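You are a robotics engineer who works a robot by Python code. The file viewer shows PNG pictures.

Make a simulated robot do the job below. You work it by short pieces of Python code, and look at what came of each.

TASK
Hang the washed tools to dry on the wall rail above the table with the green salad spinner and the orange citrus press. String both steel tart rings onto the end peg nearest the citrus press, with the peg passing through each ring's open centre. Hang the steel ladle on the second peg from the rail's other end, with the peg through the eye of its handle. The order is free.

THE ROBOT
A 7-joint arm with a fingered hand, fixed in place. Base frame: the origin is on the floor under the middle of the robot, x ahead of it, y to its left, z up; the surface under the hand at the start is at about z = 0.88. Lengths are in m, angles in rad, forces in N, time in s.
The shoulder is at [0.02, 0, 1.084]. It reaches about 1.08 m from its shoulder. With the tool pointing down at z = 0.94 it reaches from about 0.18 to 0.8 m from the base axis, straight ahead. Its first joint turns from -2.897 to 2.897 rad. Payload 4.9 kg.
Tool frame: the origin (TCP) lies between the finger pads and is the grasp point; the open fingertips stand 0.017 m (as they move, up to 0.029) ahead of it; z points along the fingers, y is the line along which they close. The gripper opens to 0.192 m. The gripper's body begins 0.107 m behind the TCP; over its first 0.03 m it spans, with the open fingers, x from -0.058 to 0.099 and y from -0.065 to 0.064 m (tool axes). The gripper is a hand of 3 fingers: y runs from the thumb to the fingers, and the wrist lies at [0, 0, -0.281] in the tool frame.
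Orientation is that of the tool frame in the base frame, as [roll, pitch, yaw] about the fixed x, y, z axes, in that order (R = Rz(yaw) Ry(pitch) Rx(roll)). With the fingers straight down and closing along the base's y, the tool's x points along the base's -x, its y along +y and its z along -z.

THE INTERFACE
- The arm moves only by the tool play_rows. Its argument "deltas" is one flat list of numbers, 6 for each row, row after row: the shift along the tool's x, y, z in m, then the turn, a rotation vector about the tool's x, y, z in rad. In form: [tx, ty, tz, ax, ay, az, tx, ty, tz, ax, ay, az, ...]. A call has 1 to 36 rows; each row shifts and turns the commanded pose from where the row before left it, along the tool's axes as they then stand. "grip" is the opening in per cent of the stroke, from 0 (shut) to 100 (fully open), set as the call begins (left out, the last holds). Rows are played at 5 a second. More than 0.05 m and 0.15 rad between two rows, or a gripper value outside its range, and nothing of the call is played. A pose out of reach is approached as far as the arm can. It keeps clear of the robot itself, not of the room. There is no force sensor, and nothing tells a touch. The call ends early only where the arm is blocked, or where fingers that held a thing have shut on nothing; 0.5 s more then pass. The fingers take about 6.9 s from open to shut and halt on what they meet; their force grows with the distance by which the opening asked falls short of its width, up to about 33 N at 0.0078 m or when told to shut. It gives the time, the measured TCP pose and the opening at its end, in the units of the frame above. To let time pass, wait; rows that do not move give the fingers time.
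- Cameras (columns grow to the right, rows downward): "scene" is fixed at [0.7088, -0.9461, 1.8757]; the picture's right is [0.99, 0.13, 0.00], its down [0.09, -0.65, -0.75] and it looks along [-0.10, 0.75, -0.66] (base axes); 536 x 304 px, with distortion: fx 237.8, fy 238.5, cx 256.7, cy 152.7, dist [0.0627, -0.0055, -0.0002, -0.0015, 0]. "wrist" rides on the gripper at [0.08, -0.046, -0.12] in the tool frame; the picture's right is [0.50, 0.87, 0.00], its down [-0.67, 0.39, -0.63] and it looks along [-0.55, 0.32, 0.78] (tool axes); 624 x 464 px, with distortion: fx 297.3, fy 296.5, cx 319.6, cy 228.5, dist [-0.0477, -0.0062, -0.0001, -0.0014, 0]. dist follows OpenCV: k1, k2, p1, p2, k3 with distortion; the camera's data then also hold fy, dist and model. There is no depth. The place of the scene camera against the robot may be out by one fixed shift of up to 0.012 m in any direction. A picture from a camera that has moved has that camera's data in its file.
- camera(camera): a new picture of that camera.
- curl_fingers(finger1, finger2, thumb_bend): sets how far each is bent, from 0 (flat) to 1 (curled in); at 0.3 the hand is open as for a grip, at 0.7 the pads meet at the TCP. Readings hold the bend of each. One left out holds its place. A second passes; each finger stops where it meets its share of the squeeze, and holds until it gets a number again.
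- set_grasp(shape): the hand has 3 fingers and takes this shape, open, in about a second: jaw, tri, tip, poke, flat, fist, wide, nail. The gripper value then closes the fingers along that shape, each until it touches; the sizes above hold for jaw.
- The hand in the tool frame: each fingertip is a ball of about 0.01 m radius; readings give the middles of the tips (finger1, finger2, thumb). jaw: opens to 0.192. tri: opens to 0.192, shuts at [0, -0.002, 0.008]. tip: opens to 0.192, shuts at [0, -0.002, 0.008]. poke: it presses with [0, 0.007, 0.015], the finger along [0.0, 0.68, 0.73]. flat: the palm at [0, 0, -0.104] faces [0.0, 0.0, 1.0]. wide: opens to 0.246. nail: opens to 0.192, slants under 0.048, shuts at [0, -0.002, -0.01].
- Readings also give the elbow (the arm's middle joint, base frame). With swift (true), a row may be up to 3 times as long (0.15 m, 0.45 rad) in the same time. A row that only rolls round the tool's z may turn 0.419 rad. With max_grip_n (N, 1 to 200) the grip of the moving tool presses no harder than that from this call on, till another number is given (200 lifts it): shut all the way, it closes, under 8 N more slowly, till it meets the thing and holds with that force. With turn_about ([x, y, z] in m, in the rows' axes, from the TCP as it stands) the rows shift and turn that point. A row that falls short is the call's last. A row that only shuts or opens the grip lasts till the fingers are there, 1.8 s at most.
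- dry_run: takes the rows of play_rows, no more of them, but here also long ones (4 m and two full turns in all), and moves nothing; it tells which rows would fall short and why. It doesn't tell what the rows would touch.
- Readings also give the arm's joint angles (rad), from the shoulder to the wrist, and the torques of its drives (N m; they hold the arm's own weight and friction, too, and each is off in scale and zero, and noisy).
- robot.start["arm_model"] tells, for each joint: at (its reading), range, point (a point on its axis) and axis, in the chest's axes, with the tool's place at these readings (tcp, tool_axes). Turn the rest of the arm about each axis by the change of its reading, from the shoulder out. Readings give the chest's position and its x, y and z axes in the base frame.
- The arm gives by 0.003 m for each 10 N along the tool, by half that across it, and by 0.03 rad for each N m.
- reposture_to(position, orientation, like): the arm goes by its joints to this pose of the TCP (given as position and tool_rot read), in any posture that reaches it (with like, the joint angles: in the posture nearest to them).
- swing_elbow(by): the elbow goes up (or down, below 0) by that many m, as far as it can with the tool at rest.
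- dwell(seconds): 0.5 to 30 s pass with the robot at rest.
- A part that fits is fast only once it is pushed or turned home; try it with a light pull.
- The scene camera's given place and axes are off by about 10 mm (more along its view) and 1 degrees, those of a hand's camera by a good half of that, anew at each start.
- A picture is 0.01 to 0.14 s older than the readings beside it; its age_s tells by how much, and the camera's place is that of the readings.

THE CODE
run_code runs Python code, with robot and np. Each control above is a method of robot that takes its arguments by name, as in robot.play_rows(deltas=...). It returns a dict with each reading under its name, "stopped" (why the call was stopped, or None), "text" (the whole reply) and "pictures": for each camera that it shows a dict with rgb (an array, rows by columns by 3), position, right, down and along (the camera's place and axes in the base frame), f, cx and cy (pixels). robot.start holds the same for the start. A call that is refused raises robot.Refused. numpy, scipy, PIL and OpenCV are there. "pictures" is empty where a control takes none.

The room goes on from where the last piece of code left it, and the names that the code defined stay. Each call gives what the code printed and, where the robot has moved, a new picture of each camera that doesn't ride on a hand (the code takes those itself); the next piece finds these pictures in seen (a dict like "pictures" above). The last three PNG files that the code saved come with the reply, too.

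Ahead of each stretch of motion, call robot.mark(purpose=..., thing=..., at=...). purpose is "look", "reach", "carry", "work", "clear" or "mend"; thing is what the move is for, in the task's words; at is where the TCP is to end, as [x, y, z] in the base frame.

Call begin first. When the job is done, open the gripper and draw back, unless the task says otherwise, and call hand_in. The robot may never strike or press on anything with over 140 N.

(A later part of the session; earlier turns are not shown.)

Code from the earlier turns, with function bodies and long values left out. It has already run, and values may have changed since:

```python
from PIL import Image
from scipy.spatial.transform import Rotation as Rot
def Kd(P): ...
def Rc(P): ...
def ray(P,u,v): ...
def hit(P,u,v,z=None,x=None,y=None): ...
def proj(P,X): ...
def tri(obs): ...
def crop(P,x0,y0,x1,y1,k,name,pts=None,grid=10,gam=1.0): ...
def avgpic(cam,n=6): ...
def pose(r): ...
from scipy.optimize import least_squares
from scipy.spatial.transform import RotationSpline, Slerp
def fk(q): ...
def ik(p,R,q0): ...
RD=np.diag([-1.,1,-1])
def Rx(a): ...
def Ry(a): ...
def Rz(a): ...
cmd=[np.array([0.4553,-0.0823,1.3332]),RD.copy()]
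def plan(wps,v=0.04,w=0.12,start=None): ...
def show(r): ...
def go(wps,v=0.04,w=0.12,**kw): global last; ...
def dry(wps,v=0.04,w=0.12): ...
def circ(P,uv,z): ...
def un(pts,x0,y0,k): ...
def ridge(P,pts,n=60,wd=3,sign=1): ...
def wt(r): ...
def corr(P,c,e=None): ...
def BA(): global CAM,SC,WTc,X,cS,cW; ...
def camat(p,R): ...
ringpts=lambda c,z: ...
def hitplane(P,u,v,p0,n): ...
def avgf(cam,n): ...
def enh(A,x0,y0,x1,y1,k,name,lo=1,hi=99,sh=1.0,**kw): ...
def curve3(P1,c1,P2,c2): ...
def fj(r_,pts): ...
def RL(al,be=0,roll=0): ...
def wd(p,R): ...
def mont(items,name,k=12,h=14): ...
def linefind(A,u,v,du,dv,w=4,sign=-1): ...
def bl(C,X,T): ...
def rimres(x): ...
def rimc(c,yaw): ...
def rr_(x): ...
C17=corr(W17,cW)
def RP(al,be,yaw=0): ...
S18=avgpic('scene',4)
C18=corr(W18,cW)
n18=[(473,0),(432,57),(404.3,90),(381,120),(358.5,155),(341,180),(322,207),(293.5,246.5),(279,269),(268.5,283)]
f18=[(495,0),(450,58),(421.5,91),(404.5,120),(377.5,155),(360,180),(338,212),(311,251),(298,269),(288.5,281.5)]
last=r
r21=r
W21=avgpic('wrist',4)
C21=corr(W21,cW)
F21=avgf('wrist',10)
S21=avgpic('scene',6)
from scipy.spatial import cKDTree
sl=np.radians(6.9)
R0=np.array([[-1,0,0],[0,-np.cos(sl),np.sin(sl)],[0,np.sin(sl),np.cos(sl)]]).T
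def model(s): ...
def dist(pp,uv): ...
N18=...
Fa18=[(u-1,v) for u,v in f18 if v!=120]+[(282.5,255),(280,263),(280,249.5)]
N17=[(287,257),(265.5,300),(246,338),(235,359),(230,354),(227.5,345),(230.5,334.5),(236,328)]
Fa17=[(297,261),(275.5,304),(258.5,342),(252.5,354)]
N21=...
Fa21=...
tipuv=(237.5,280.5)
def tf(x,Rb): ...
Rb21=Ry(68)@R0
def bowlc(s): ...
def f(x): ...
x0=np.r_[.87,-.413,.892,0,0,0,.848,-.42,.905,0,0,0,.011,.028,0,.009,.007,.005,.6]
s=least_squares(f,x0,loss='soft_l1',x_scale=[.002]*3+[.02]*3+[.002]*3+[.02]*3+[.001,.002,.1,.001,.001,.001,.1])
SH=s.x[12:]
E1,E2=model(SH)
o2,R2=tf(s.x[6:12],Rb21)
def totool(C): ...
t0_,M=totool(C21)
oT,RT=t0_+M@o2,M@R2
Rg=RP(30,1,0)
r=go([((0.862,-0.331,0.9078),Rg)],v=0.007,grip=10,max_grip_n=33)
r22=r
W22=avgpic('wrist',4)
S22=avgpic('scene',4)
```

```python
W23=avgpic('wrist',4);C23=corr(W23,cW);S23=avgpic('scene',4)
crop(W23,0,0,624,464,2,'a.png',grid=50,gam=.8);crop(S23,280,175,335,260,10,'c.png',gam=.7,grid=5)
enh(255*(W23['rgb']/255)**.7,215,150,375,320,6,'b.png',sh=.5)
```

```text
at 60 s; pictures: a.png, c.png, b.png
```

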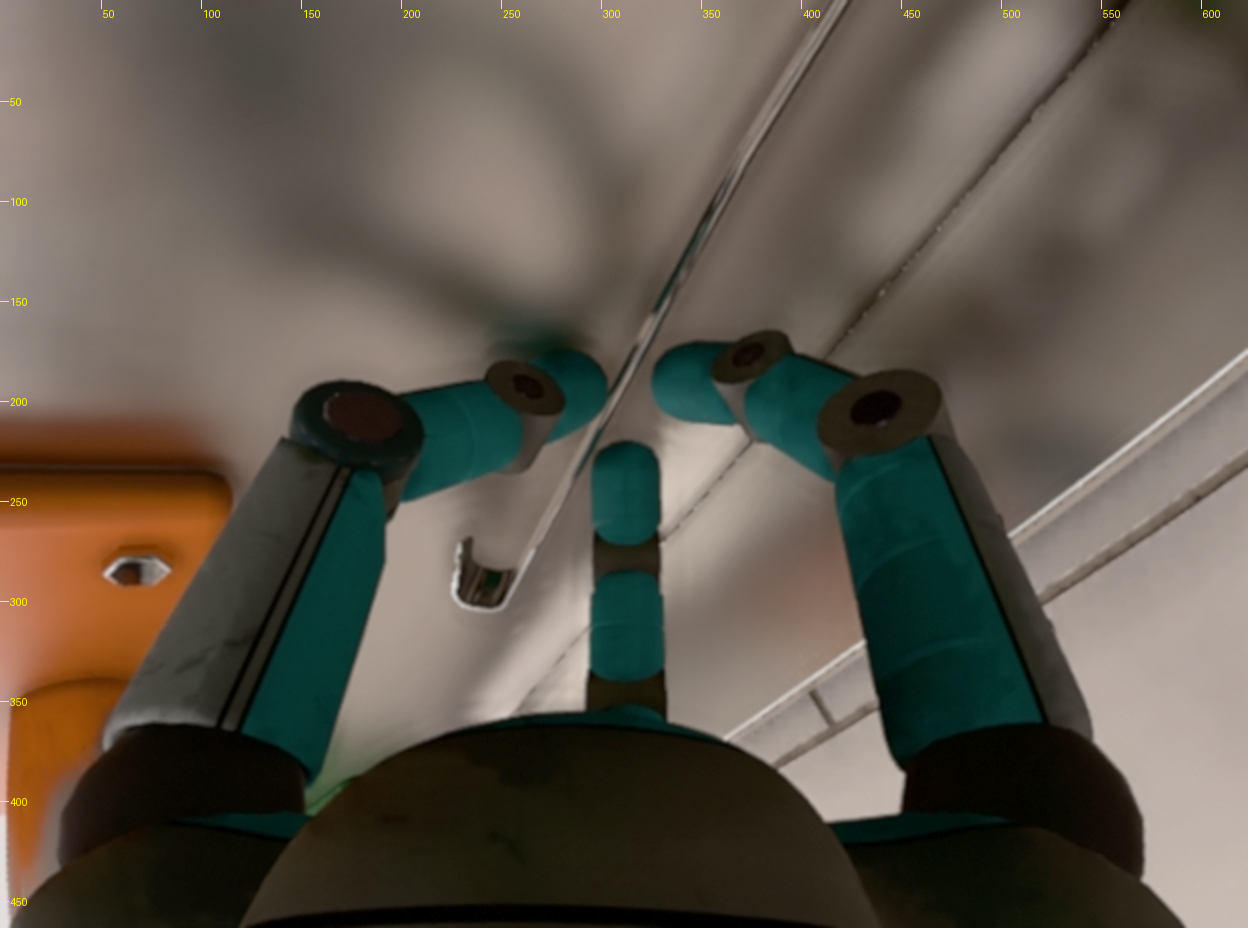

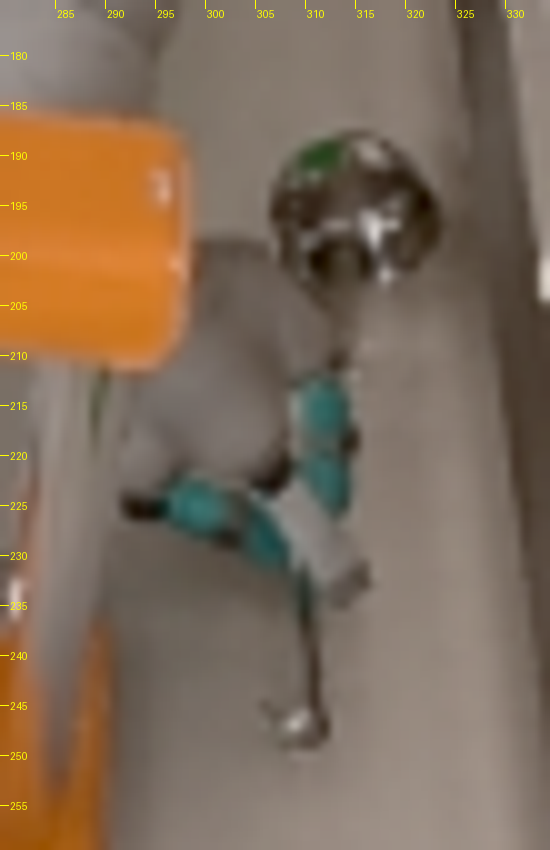

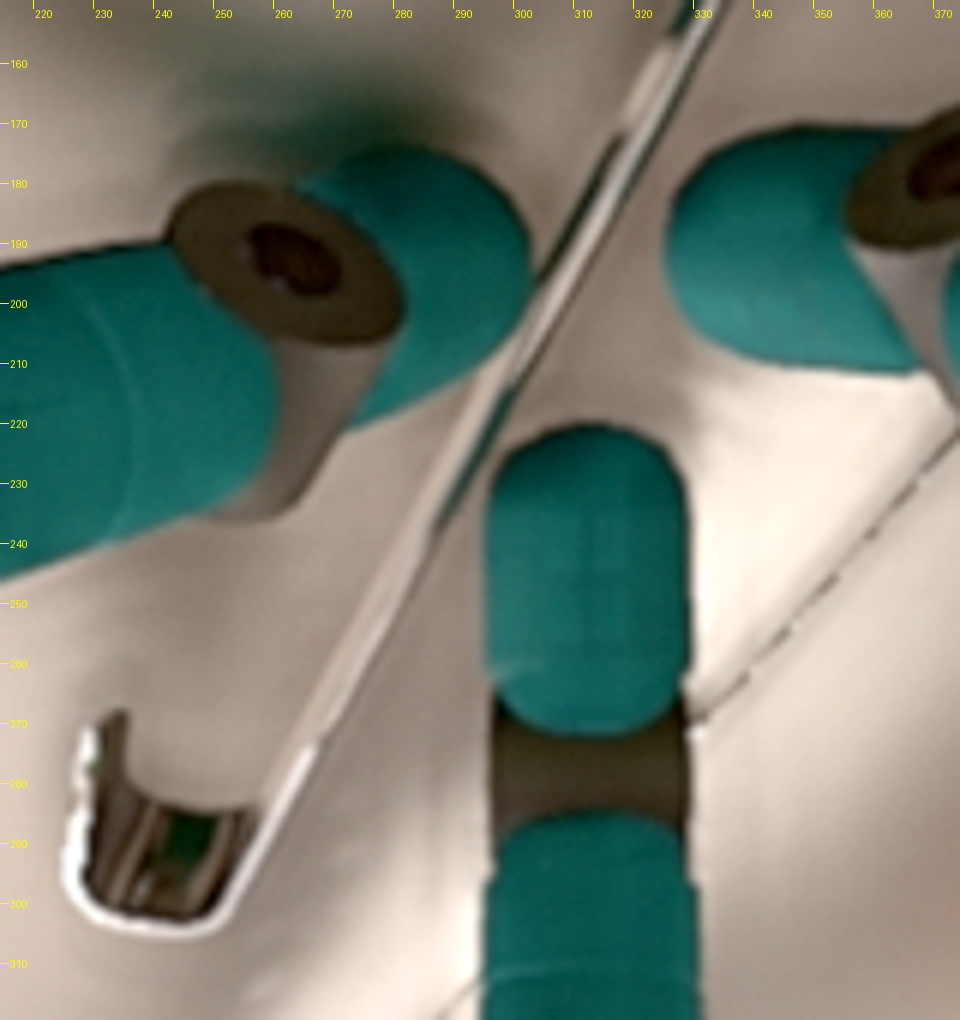

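```python
N23=un([(705,10),(610,195),(535,335),(410,565),(310,750),(225,905),(180,930),(120,922),(82,900),(72,860),(80,810),(88,740)],215,150,6)
Fa23=un([(678,10),(615,135),(470,385),(330,680),(262,800),(205,812),(160,802),(130,778),(128,730)],215,150,6);tip23=(234.5,268)
def f(x):
    E1,E2=model(x[18:]);o,R=tf(x[:6],R0);o2,R2=tf(x[6:12],Rb21);o3,R3=tf(x[12:18],Rb21);out=[]
    for P,a,b,oo,RR in((C18,N18,Fa18,o,R),(C17,N17,Fa17,o,R),(C21,N21,Fa21,o2,R2),(C23,N23,Fa23,o3,R3)):
        out+=[dist(proj(P,oo+E1@RR.T),a),dist(proj(P,oo+E2@RR.T),b)]
    bc=bowlc(x[18:])
    out+=[proj(C21,o2+R2@E1[-1])[0]-tipuv,proj(C23,o3+R3@E1[-1])[0]-tip23,proj(C18,o+R@E1[-1])[0]-(277,247.5),[((o+E1@R.T)[500:,2].min()-.8805)/.0004,((o+E1@R.T)[0,2]-.8825)/.001,x[4]/.02,((o3+E2@R3.T)[500:,2].min()-.8805)/.001],
      (proj(SC,o2+R2@bc)[0]-proj(SC,o+R@bc)[0]-[5.0,1.8])/.5,(proj(SC,o3+R3@bc)[0]-proj(SC,o+R@bc)[0]-[4.0,2.6])/.5,[((o2+R2@bc)[2]-(o+R@bc)[2])/.002,((o3+R3@bc)[2]-(o+R@bc)[2])/.002]]
    return np.concatenate([np.ravel(a) for a in out])
x0=np.r_[.87,-.413,.892,0,0,0,.845,-.41,.902,-.02,-.17,-.11,.86,-.42,.893,0,-.3,0.02,.0105,.022,-.1,.009,.009,.005,.6]
s=least_squares(f,x0,loss='soft_l1',x_scale=([.002]*3+[.02]*3)*3+[.001,.002,.1,.001,.001,.001,.1]);print(s.cost,s.x,np.sqrt((s.fun**2).mean()))
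SH=s.x[18:];E1,E2=model(SH);o3,R3=tf(s.x[12:18],Rb21);print(R3)
t0_,M=totool(C23);oT,RT=t0_+M@o3,M@R3;print('tool',oT,RT)
print('tips in ladle frame (b,a,n)',(np.array(r22['fingertips'][:2]+[[0,-.0195,.007]])-oT)@RT,proj(WTc,[0,-.0195,.007]))
crop(W23,215,150,375,320,6,'a.png',np.r_[proj(WTc,oT+E1[::10]@RT.T),proj(WTc,oT+E2[::10]@RT.T)],gam=.7)
```

```text
33.308946745619345 [ 0.8702 -0.4108  0.8945 -0.0028 -0.0049 -0.0004  0.8393 -0.4042  0.9065
 -0.0195 -0.179  -0.1184  0.862  -0.4208  0.8941  0.0403 -0.2075 -0.0239
  0.0095  0.0162 -0.1878  0.0083  0.0103  0.0057  0.5404] 0.9448107757850611
[[-0.5578  0.0803  0.8261]
 [-0.0244 -0.9965  0.0804]
 [ 0.8296  0.0247  0.5578]]
tool [-0.0878 -0.0097  0.0124] [[-0.0387 -0.9968  0.0698]
 [-0.069   0.0723  0.995 ]
 [-0.9969  0.0337 -0.0716]]
tips in ladle frame (b,a,n) [[ 0.0008 -0.1018  0.0262]
 [ 0.0038 -0.0674  0.0252]
 [ 0.0026 -0.0884 -0.0033]] [[281.3815 193.9728]]
at 60 s; pictures: a.png
```

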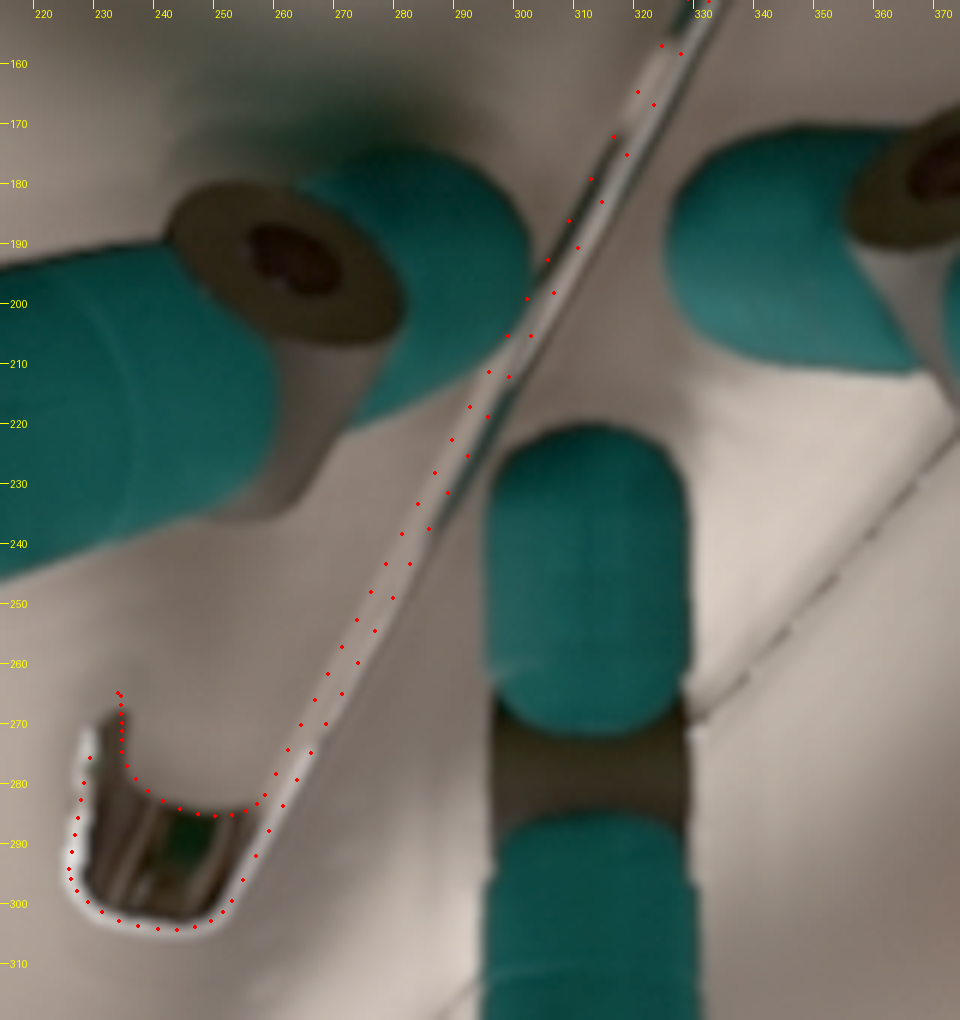

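```python
p=cmd[0]+Rg@[0,0,.002]
robot.mark(purpose='reach',thing='steel ladle',at=[float(a) for a in p])
r=go([(p,Rg)],v=0.004)
r=go([(p,Rg)],grip=0,max_grip_n=33)
r24=r;_=avgpic('wrist',3);W24=avgpic('wrist',4);C24=corr(W24,cW);print(wt(r));S24=avgpic('scene',4)
crop(W24,0,0,624,464,2,'a.png',proj(WTc,r['fingertips']),grid=50,gam=.8);crop(S24,280,175,335,260,10,'c.png',gam=.7,grid=5)
enh(255*(W24['rgb']/255)**.7,215,150,375,330,6,'b.png',sh=.5)
```

```text
t 60.0 stop None p [ 0.8614 -0.331   0.9073] err [-0.0016  0.      0.0012] [-0.0005 -0.001   0.0012] open 0.0187 
 tips [[0.0169, 0.0098, 0.0083], [-0.0168, 0.0099, 0.0091], [0.0001, -0.0188, 0.0073]] bend [0.66, 0.66, 0.66] 
 q [0.349, 1.208, -0.042, 0.543, 0.195, 0.939, -0.431] tq [1.09, -36.0, -24.59, -14.79, -0.77, -0.71, 0.11]
t 61.4 stop None p [ 0.8614 -0.3309  0.9072] err [-0.0016  0.0001  0.0011] [-0.0005 -0.001   0.0012] open 0.003 
 tips [[0.0071, 0.0052, 0.0056], [-0.0066, 0.005, 0.0073], [-0.0002, -0.0122, 0.0068]] bend [0.71, 0.71, 0.69] 
 q [0.349, 1.206, -0.042, 0.545, 0.195, 0.939, -0.431] tq [0.97, -35.47, -25.11, -15.29, -0.85, -0.6, 0.14]
[[ 0.8687 -0.3238  0.9048]
 [ 0.8694 -0.3376  0.9035]
 [ 0.8542 -0.3313  0.8952]]
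at 61 s; pictures: scene, a.png, c.png, b.png
```

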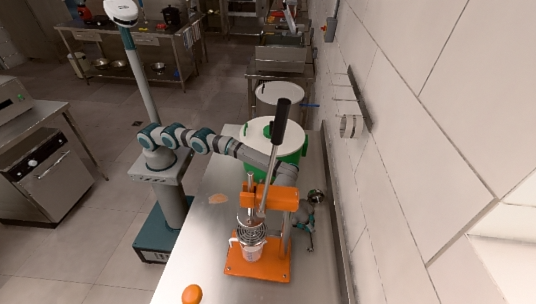

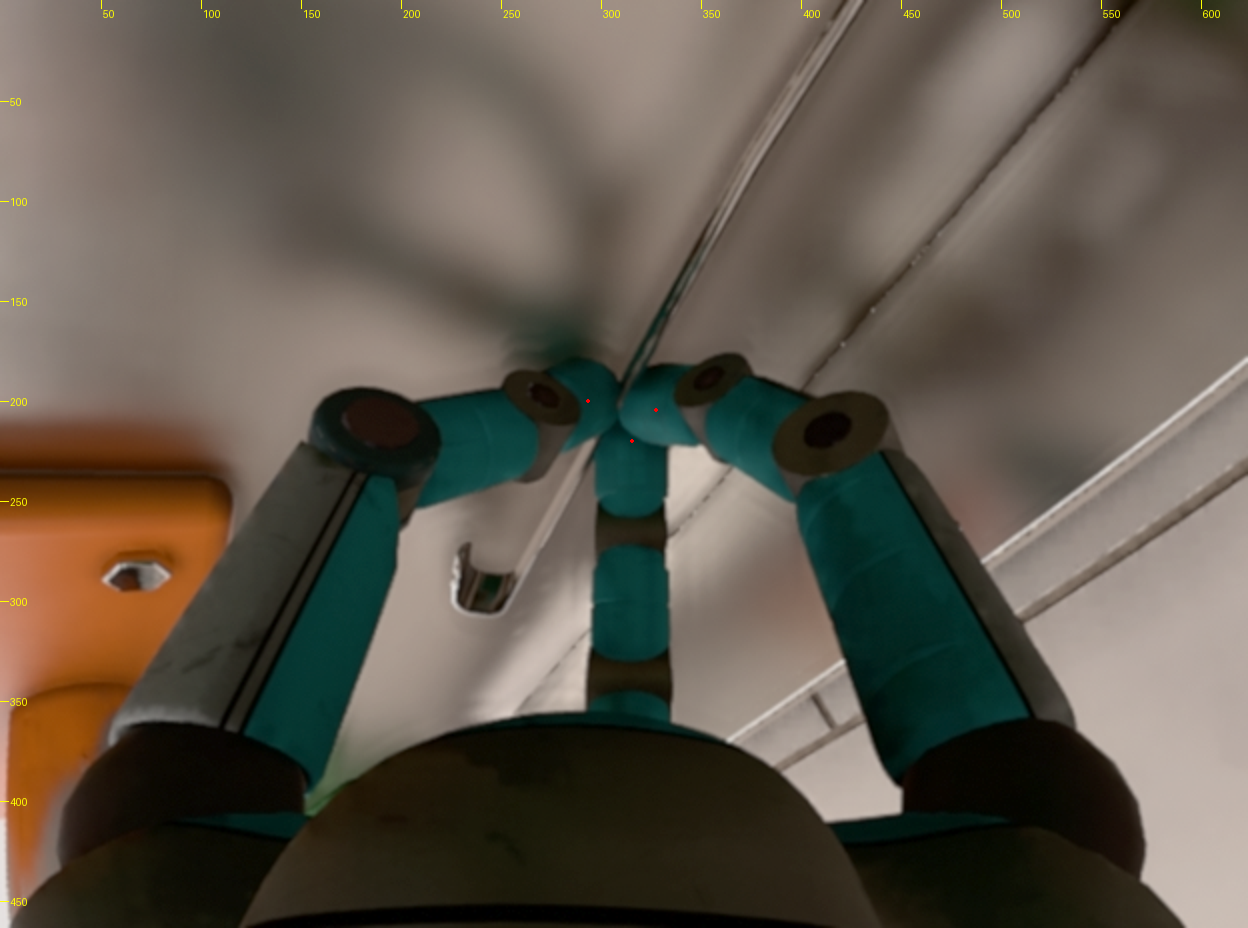

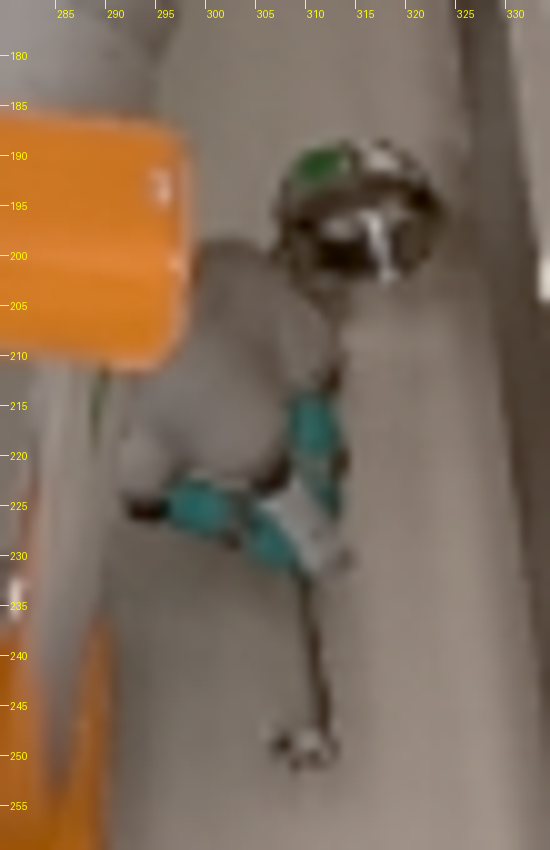

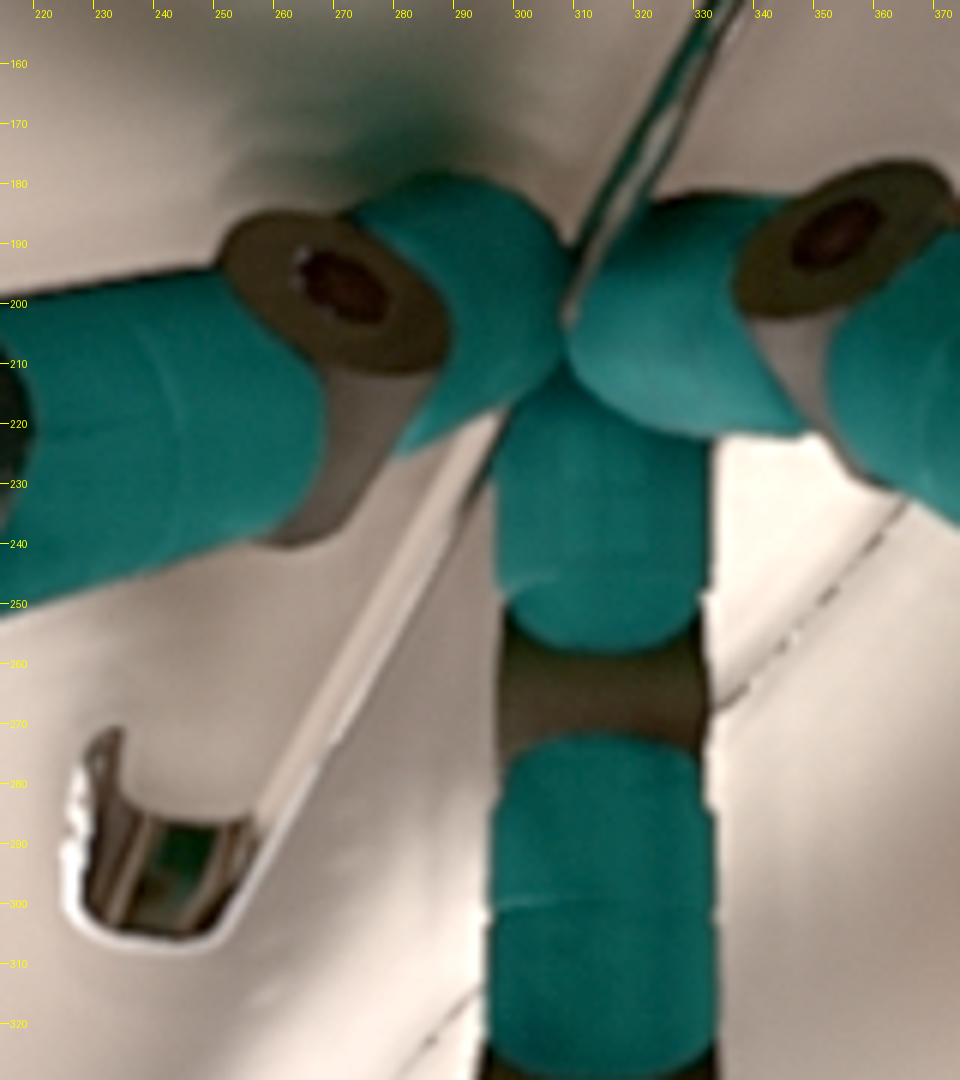

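```python
def fitT(Np,Fp,tip,x0=None,extra=None):
    Rb=np.array([[0,-1,0],[0,0,1],[-1,0,0.]])
    def f(x):
        o,R=tf(x,Rb);out=[dist(proj(WTc,o+E1@R.T),Np),dist(proj(WTc,o+E2@R.T),Fp)]
        if tip is not None: out.append((proj(WTc,o+R@E1[-1])[0]-tip)/2)
        out.append([((np.array([0,-.0035,.007])-o)@R[:,2]-SH[0])/.0005])
        if extra: out.append(extra(o,R))
        return np.concatenate([np.ravel(a) for a in out])
    s=least_squares(f,np.array([-.09,-.012,.012,0,0,0]) if x0 is None else x0,loss='soft_l1',x_scale=[.002]*3+[.02]*3);o,R=tf(s.x,Rb)
    print('fit',s.x,'rms',np.sqrt((s.fun**2).mean()).round(2),'pinch(b,a,n)',(np.array([0,-.0035,.007])-o)@R);return o,R
N24=un([(735,5),(640,170),(470,520),(335,740),(225,935),(180,948),(120,940),(82,915),(72,870),(82,780)],215,150,6)+[(431,0),(380,70)]
Fa24=un([(700,5),(590,215),(440,470),(340,660),(255,812),(205,822),(160,817),(125,800),(120,750)],215,150,6)+[(418,0),(371,70)]
oT,RT=fitT(N24,Fa24,(234,270))
ang=np.linspace(0,2*np.pi,48,endpoint=False)
BW=np.vstack([np.c_[rr*np.cos(ang),-.262-dd+0*ang,.06+rr*np.sin(ang)] for rr,dd in((.043,0),(.041,.012),(.039,.024),(.035,.030),(.02,.036),(0,.038))])
HP=dict(thPIP=[0,-.056,-.048],thDIP=[0,-.028,-.016],cam=[.085,-.045,-.125],f1=[.05,.03,-.045],wrist=[0,0,-.281])
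print('bowl low now',(cmd[0]+(oT+BW@RT.T)@Rg.T)[:,2].min(),proj(SC,cmd[0]+Rg@(oT+RT@bowlc(SH))))
Re=Ry(-80)@RD;sp=Slerp([0,1],Rot.from_matrix([Rg,Re]));q=np.array(last['joint angles'])
for s_ in np.linspace(0,1,11):
    R=sp(s_).as_matrix();B=(oT+BW@RT.T)@R.T;k=B[:,2].argmin();p=np.array([.863,-.331+.04*s_,.8795-B[k,2]]);q,e=ik(p,R,q)
    print(round(s_,1),p,'elev',np.degrees(np.arcsin((R@RT)[2,1])).round(),'contact',(p+B[k])[:2],{n:(p+R@v).round(3).tolist() for n,v in HP.items() if n in('thPIP','cam','wrist')},q.round(2))
```

```text
fit [-0.083  -0.0099  0.0068  0.0177 -0.0589 -0.0491] rms 1.58 pinch(b,a,n) [ 0.0049 -0.0824  0.0104]
bowl low now 0.8584250657050616 [[316.5459 196.7905]]
0.0 [ 0.863  -0.331   0.9271] elev 5.0 contact [ 0.906  -0.1539] {'thPIP': [0.791, -0.331, 0.941], 'cam': [0.762, -0.245, 1.011], 'wrist': [0.722, -0.327, 1.17]} [ 0.35  1.2  -0.06  0.53  0.19  0.98 -0.42]
0.1 [ 0.863  -0.327   0.9491] elev 13.0 contact [ 0.891  -0.1299] {'thPIP': [0.79, -0.332, 0.958], 'cam': [0.748, -0.241, 1.015], 'wrist': [0.705, -0.306, 1.181]} [ 0.33  1.01  0.03  0.74  0.16  0.78 -0.54]
0.2 [ 0.863 -0.323  0.973] elev 21.0 contact [ 0.8736 -0.1355] {'thPIP': [0.79, -0.334, 0.978], 'cam': [0.737, -0.241, 1.02], 'wrist': [0.688, -0.288, 1.19]} [ 0.31  0.87  0.08  0.88  0.13  0.62 -0.66]
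0.3 [ 0.863  -0.319   0.9963] elev 29.0 contact [ 0.8638 -0.1447] {'thPIP': [0.791, -0.336, 0.998], 'cam': [0.727, -0.244, 1.024], 'wrist': [0.67, -0.274, 1.195]} [ 0.3   0.77  0.12  0.99  0.11  0.47 -0.78]
0.4 [ 0.863  -0.315   1.0186] elev 37.0 contact [ 0.8545 -0.1509] {'thPIP': [0.793, -0.339, 1.019], 'cam': [0.719, -0.251, 1.027], 'wrist': [0.653, -0.264, 1.198]} [ 0.3   0.68  0.16  1.08  0.13  0.34 -0.94]
0.5 [ 0.863  -0.311   1.0394] elev 46.0 contact [ 0.8503 -0.1674] {'thPIP': [0.796, -0.341, 1.038], 'cam': [0.714, -0.26, 1.031], 'wrist': [0.636, -0.258, 1.197]} [ 0.3   0.62  0.2   1.12  0.24  0.24 -1.2 ]
0.6 [ 0.863  -0.307   1.0576] elev 54.0 contact [ 0.8494 -0.1868] {'thPIP': [0.799, -0.343, 1.056], 'cam': [0.711, -0.272, 1.033], 'wrist': [0.622, -0.257, 1.193]} [ 0.31  0.52  0.34  1.05  0.53  0.19 -1.63]
0.7 [ 0.863  -0.303   1.0725] elev 62.0 contact [ 0.8519 -0.2082] {'thPIP': [0.803, -0.345, 1.072], 'cam': [0.711, -0.287, 1.035], 'wrist': [0.609, -0.26, 1.185]} [ 0.35  0.37  0.65  0.83  0.87  0.21 -2.12]
0.8 [ 0.863  -0.299   1.0844] elev 71.0 contact [ 0.8468 -0.219 ] {'thPIP': [0.807, -0.347, 1.086], 'cam': [0.713, -0.302, 1.036], 'wrist': [0.599, -0.267, 1.174]} [ 0.39  0.26  0.94  0.58  1.13  0.28 -2.51]
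0.9 [ 0.863 -0.295  1.094] elev 78.0 contact [ 0.8578 -0.2393] {'thPIP': [0.811, -0.347, 1.099], 'cam': [0.718, -0.319, 1.037], 'wrist': [0.591, -0.277, 1.162]} [ 0.42  0.21  1.15  0.37  1.32  0.36 -2.83]
1.0 [ 0.863  -0.291   1.1002] elev 83.0 contact [ 0.8688 -0.2484] {'thPIP': [0.816, -0.347, 1.109], 'cam': [0.725, -0.336, 1.038], 'wrist': [0.586, -0.291, 1.149]} [ 0.45  0.22  1.37  0.07  1.37  0.46 -3.  ]
at 61 s; pictures: none, as the robot has not moved
```

```python
pa=np.array([.8625,-.331,.9065])
ex=lambda o,R:[((pa+(o+BW@R.T)@Rg.T)[:,2].min()-.8795)/.002,((pa+(o+E2[500:]@R.T)@Rg.T)[:,2].min()-.881)/.002]
oT,RT=fitT(N24[:-2],Fa24[:-2],(234,270),extra=ex)
print((pa+(oT+BW@RT.T)@Rg.T)[:,2].min(),(pa+(oT+E2[500:]@RT.T)@Rg.T)[:,2].min(),proj(SC,pa+Rg@(oT+RT@bowlc(SH))))
crop(W24,215,150,375,320,5,'a.png',np.r_[proj(WTc,oT+E1[::10]@RT.T),proj(WTc,oT+E2[::10]@RT.T)],gam=.7)
crop(S24,290,180,330,260,12,'b.png',proj(SC,pa+(oT+np.r_[E1[::20],BW[:48:2]]@RT.T)@Rg.T),gam=.7)
Re=Rz(-15)@Ry(-72)@RD;sp=Slerp([0,1],Rot.from_matrix([Rg,Re]));q=np.array(last['joint angles']);LW=[]
for s_ in np.linspace(0,1,11):
    R=sp(s_).as_matrix();B=(oT+BW@RT.T)@R.T;k=B[:,2].argmin();p=np.array([.863+.015*s_,-.331+.035*s_,.8795-B[k,2]]);q,e=ik(p,R,q);LW.append((p,R))
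    print(round(s_,1),p,'elev',np.degrees(np.arcsin((R@RT)[2,1])).round(),'contact',(p+B[k])[:2],{n:(p+R@v).round(3).tolist() for n,v in HP.items() if n in('cam','wrist')},q.round(2))
dry(LW[1:],v=.02,w=.08)
```

```text
fit [-0.0879 -0.0093  0.0101 -0.0177  0.0414 -0.066 ] rms 1.17 pinch(b,a,n) [-0.0007 -0.0874  0.0116]
0.8785454883180168 0.8810682569879288 [[313.9241 194.4409]]
0.0 [ 0.863  -0.331   0.9075] elev 1.0 contact [ 0.8916 -0.1541] {'cam': [0.762, -0.245, 0.992], 'wrist': [0.722, -0.327, 1.151]} [ 0.35  1.21 -0.04  0.54  0.2   0.94 -0.43]
0.1 [ 0.8645 -0.3275  0.9288] elev 8.0 contact [ 0.8808 -0.1537] {'cam': [0.753, -0.24, 0.998], 'wrist': [0.714, -0.304, 1.165]} [ 0.32  1.06  0.02  0.7   0.13  0.8  -0.51]
0.2 [ 0.866  -0.324   0.9527] elev 16.0 contact [ 0.8654 -0.1334] {'cam': [0.745, -0.238, 1.006], 'wrist': [0.704, -0.284, 1.178]} [ 0.3   0.94  0.07  0.82  0.06  0.67 -0.57]
0.3 [ 0.8675 -0.3205  0.9764] elev 23.0 contact [ 0.8556 -0.1412] {'cam': [0.738, -0.238, 1.014], 'wrist': [0.693, -0.266, 1.19]} [ 0.28  0.85  0.11  0.92 -0.02  0.56 -0.62]
0.4 [ 0.869  -0.317   0.9988] elev 31.0 contact [ 0.8478 -0.1527] {'cam': [0.732, -0.241, 1.022], 'wrist': [0.681, -0.251, 1.197]} [ 0.27  0.76  0.15  1.01 -0.12  0.44 -0.65]
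0.5 [ 0.8705 -0.3135  1.02  ] elev 39.0 contact [ 0.8386 -0.1613] {'cam': [0.728, -0.247, 1.028], 'wrist': [0.67, -0.239, 1.202]} [ 0.26  0.68  0.19  1.09 -0.24  0.33 -0.66]
0.6 [ 0.872  -0.31    1.0393] elev 46.0 contact [ 0.8348 -0.1796] {'cam': [0.724, -0.255, 1.034], 'wrist': [0.658, -0.229, 1.203]} [ 0.25  0.59  0.28  1.14 -0.43  0.21 -0.6 ]
0.7 [ 0.8735 -0.3065  1.0558] elev 53.0 contact [ 0.837  -0.1974] {'cam': [0.722, -0.264, 1.039], 'wrist': [0.647, -0.224, 1.201]} [ 0.26  0.42  0.6   1.   -0.67  0.12 -0.5 ]
0.8 [ 0.875  -0.303   1.0694] elev 60.0 contact [ 0.841  -0.2165] {'cam': [0.722, -0.276, 1.042], 'wrist': [0.637, -0.221, 1.195]} [ 0.27  0.28  0.94  0.77 -0.8   0.07 -0.51]
0.9 [ 0.8765 -0.2995  1.0801] elev 65.0 contact [ 0.8465 -0.2363] {'cam': [0.723, -0.288, 1.044], 'wrist': [0.628, -0.223, 1.186]} [ 0.28  0.2   1.2   0.55 -0.86  0.02 -0.58]
1.0 [ 0.878  -0.296   1.0883] elev 69.0 contact [ 0.838  -0.2503] {'cam': [0.726, -0.302, 1.046], 'wrist': [0.62, -0.227, 1.175]} [ 0.29  0.17  1.37  0.37 -0.89 -0.04 -0.69]
22 every row is in reach
fingertips at the last pose, as now bent (base frame): [[0.883, -0.292, 1.081], [0.888, -0.293, 1.093], [0.882, -0.309, 1.087]]
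at 61 s; pictures: scene, a.png, b.png
```

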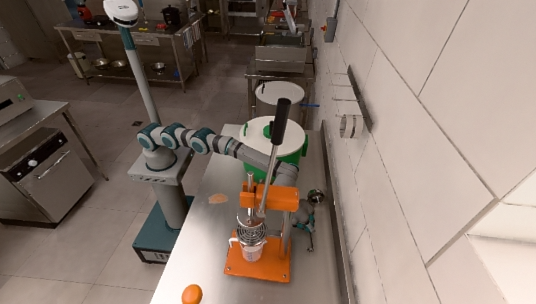

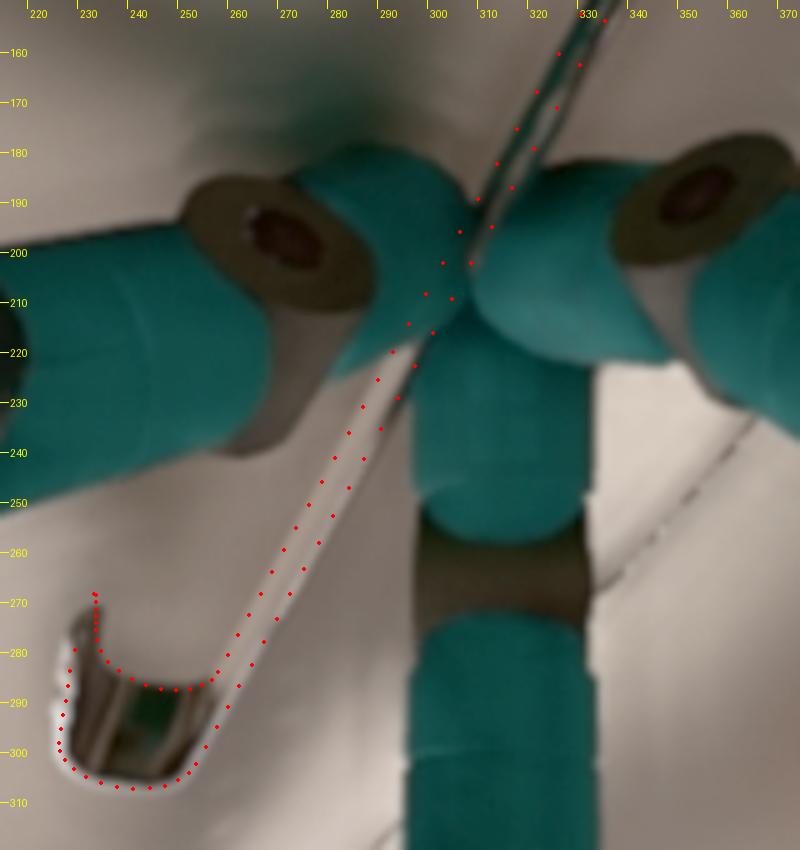

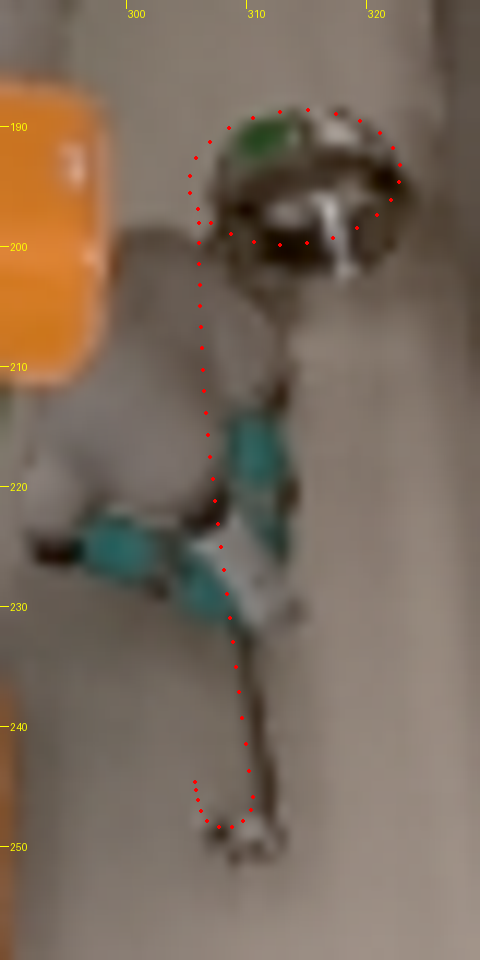

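```python
S24b=avgpic('scene',4);W24b=avgpic('wrist',4)
def side(Ps,box,k,name,gam=.7):
    ims=[]
    for P in Ps: crop(P,*box,k,'/tmp/t.bmp',gam=gam,grid=5);ims.append(np.array(Image.open('/tmp/t.bmp')))
    Image.fromarray(np.hstack(ims)).save(name)
side([S18,S21,S23,S24,S24b],(298,182,328,256),10,'a.png');side([W23,W24,W24b],(218,255,278,315),8,'b.png')
```

```text
at 61 s; pictures: a.png, b.png
```

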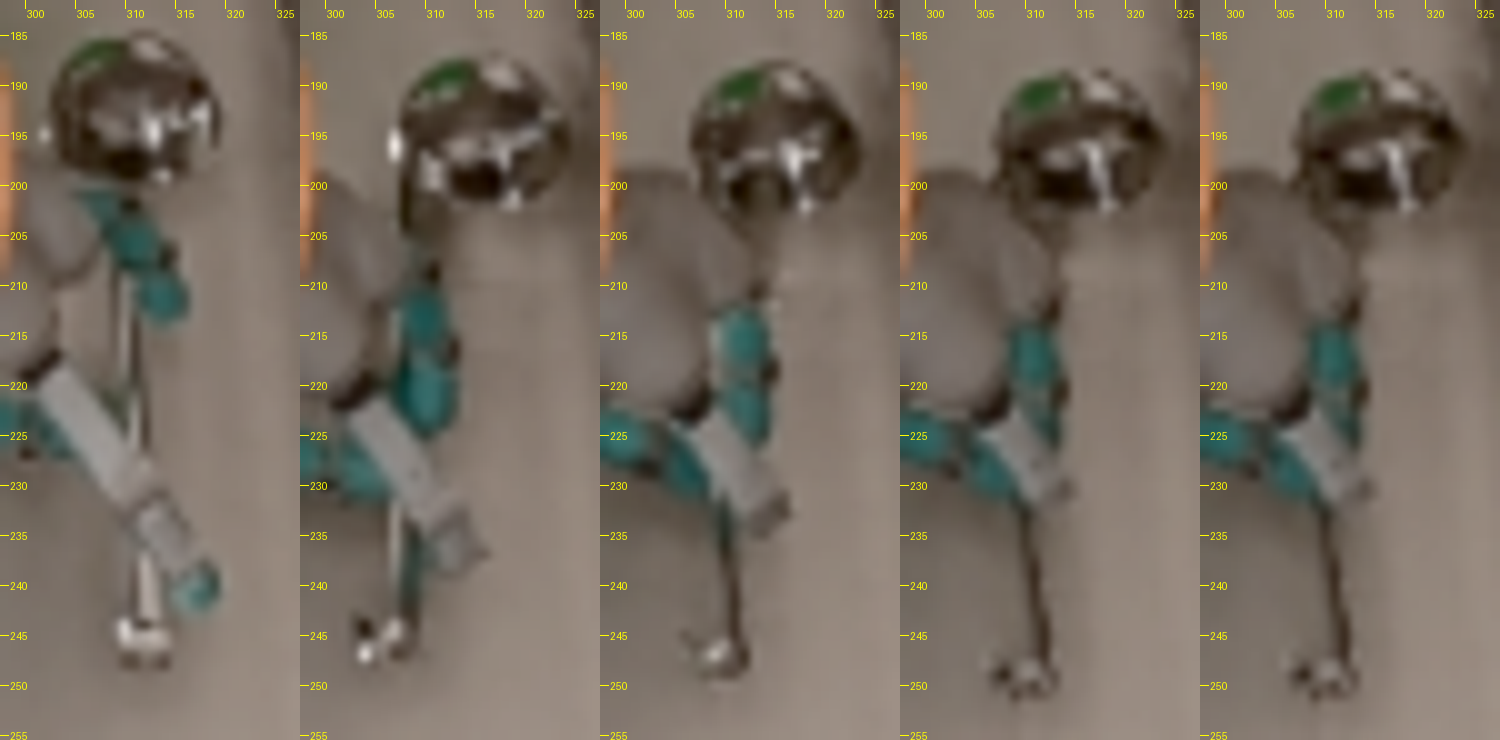

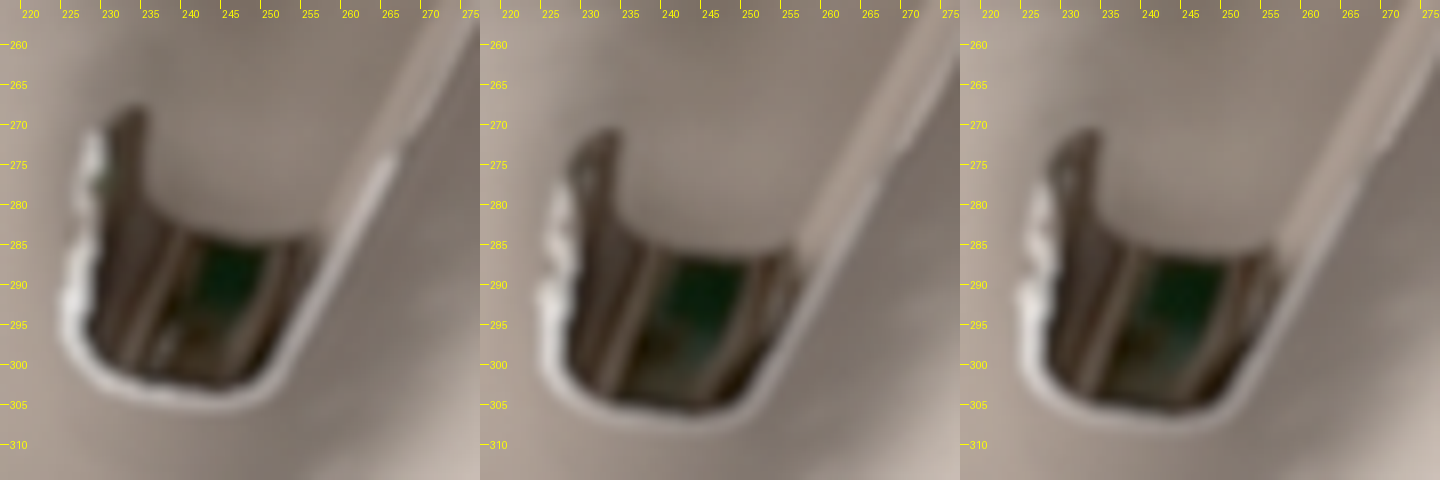

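```python
BW[:,1]+=.012
def bowlc(s): return np.array([0,-.250,.060])
oT=oT+[-.003,0,0]
LW=[]
for s_ in np.linspace(0,1,11):
    R=sp(s_).as_matrix();B=(oT+BW@RT.T)@R.T;LW.append((np.array([.863+.015*s_,-.331+.035*s_,.8785-B[:,2].min()]),R))
robot.mark(purpose='carry',thing='steel ladle',at=[0.90,0.02,1.33])
r=go(LW[1:5],v=.015,w=.06)
r25=r;W25=avgpic('wrist',3);S25=avgpic('scene',3)
crop(W25,0,0,624,464,2,'a.png',np.r_[proj(WTc,oT+E1[::10]@RT.T)],grid=50,gam=.8);crop(S25,280,165,340,250,10,'b.png',proj(SC,cmd[0]+(oT+np.r_[E1[::20],BW[:48:2]]@RT.T)@cmd[1].T),gam=.7,grid=5)
```

```text
t 64.5 stop None p [ 0.8699 -0.3183  0.9918] err [ 0.0009 -0.0013  0.0017] [-0.0027 -0.0012 -0.0038] open 0.003 
 tips [[0.0071, 0.0052, 0.0056], [-0.0066, 0.005, 0.0073], [-0.0002, -0.0122, 0.0068]] bend [0.71, 0.71, 0.69] 
 q [0.265, 0.764, 0.162, 1.004, -0.134, 0.428, -0.635] tq [0.35, -31.24, -24.51, -15.17, -1.21, -0.9, 0.15]
at 64 s; pictures: scene, a.png, b.png
```

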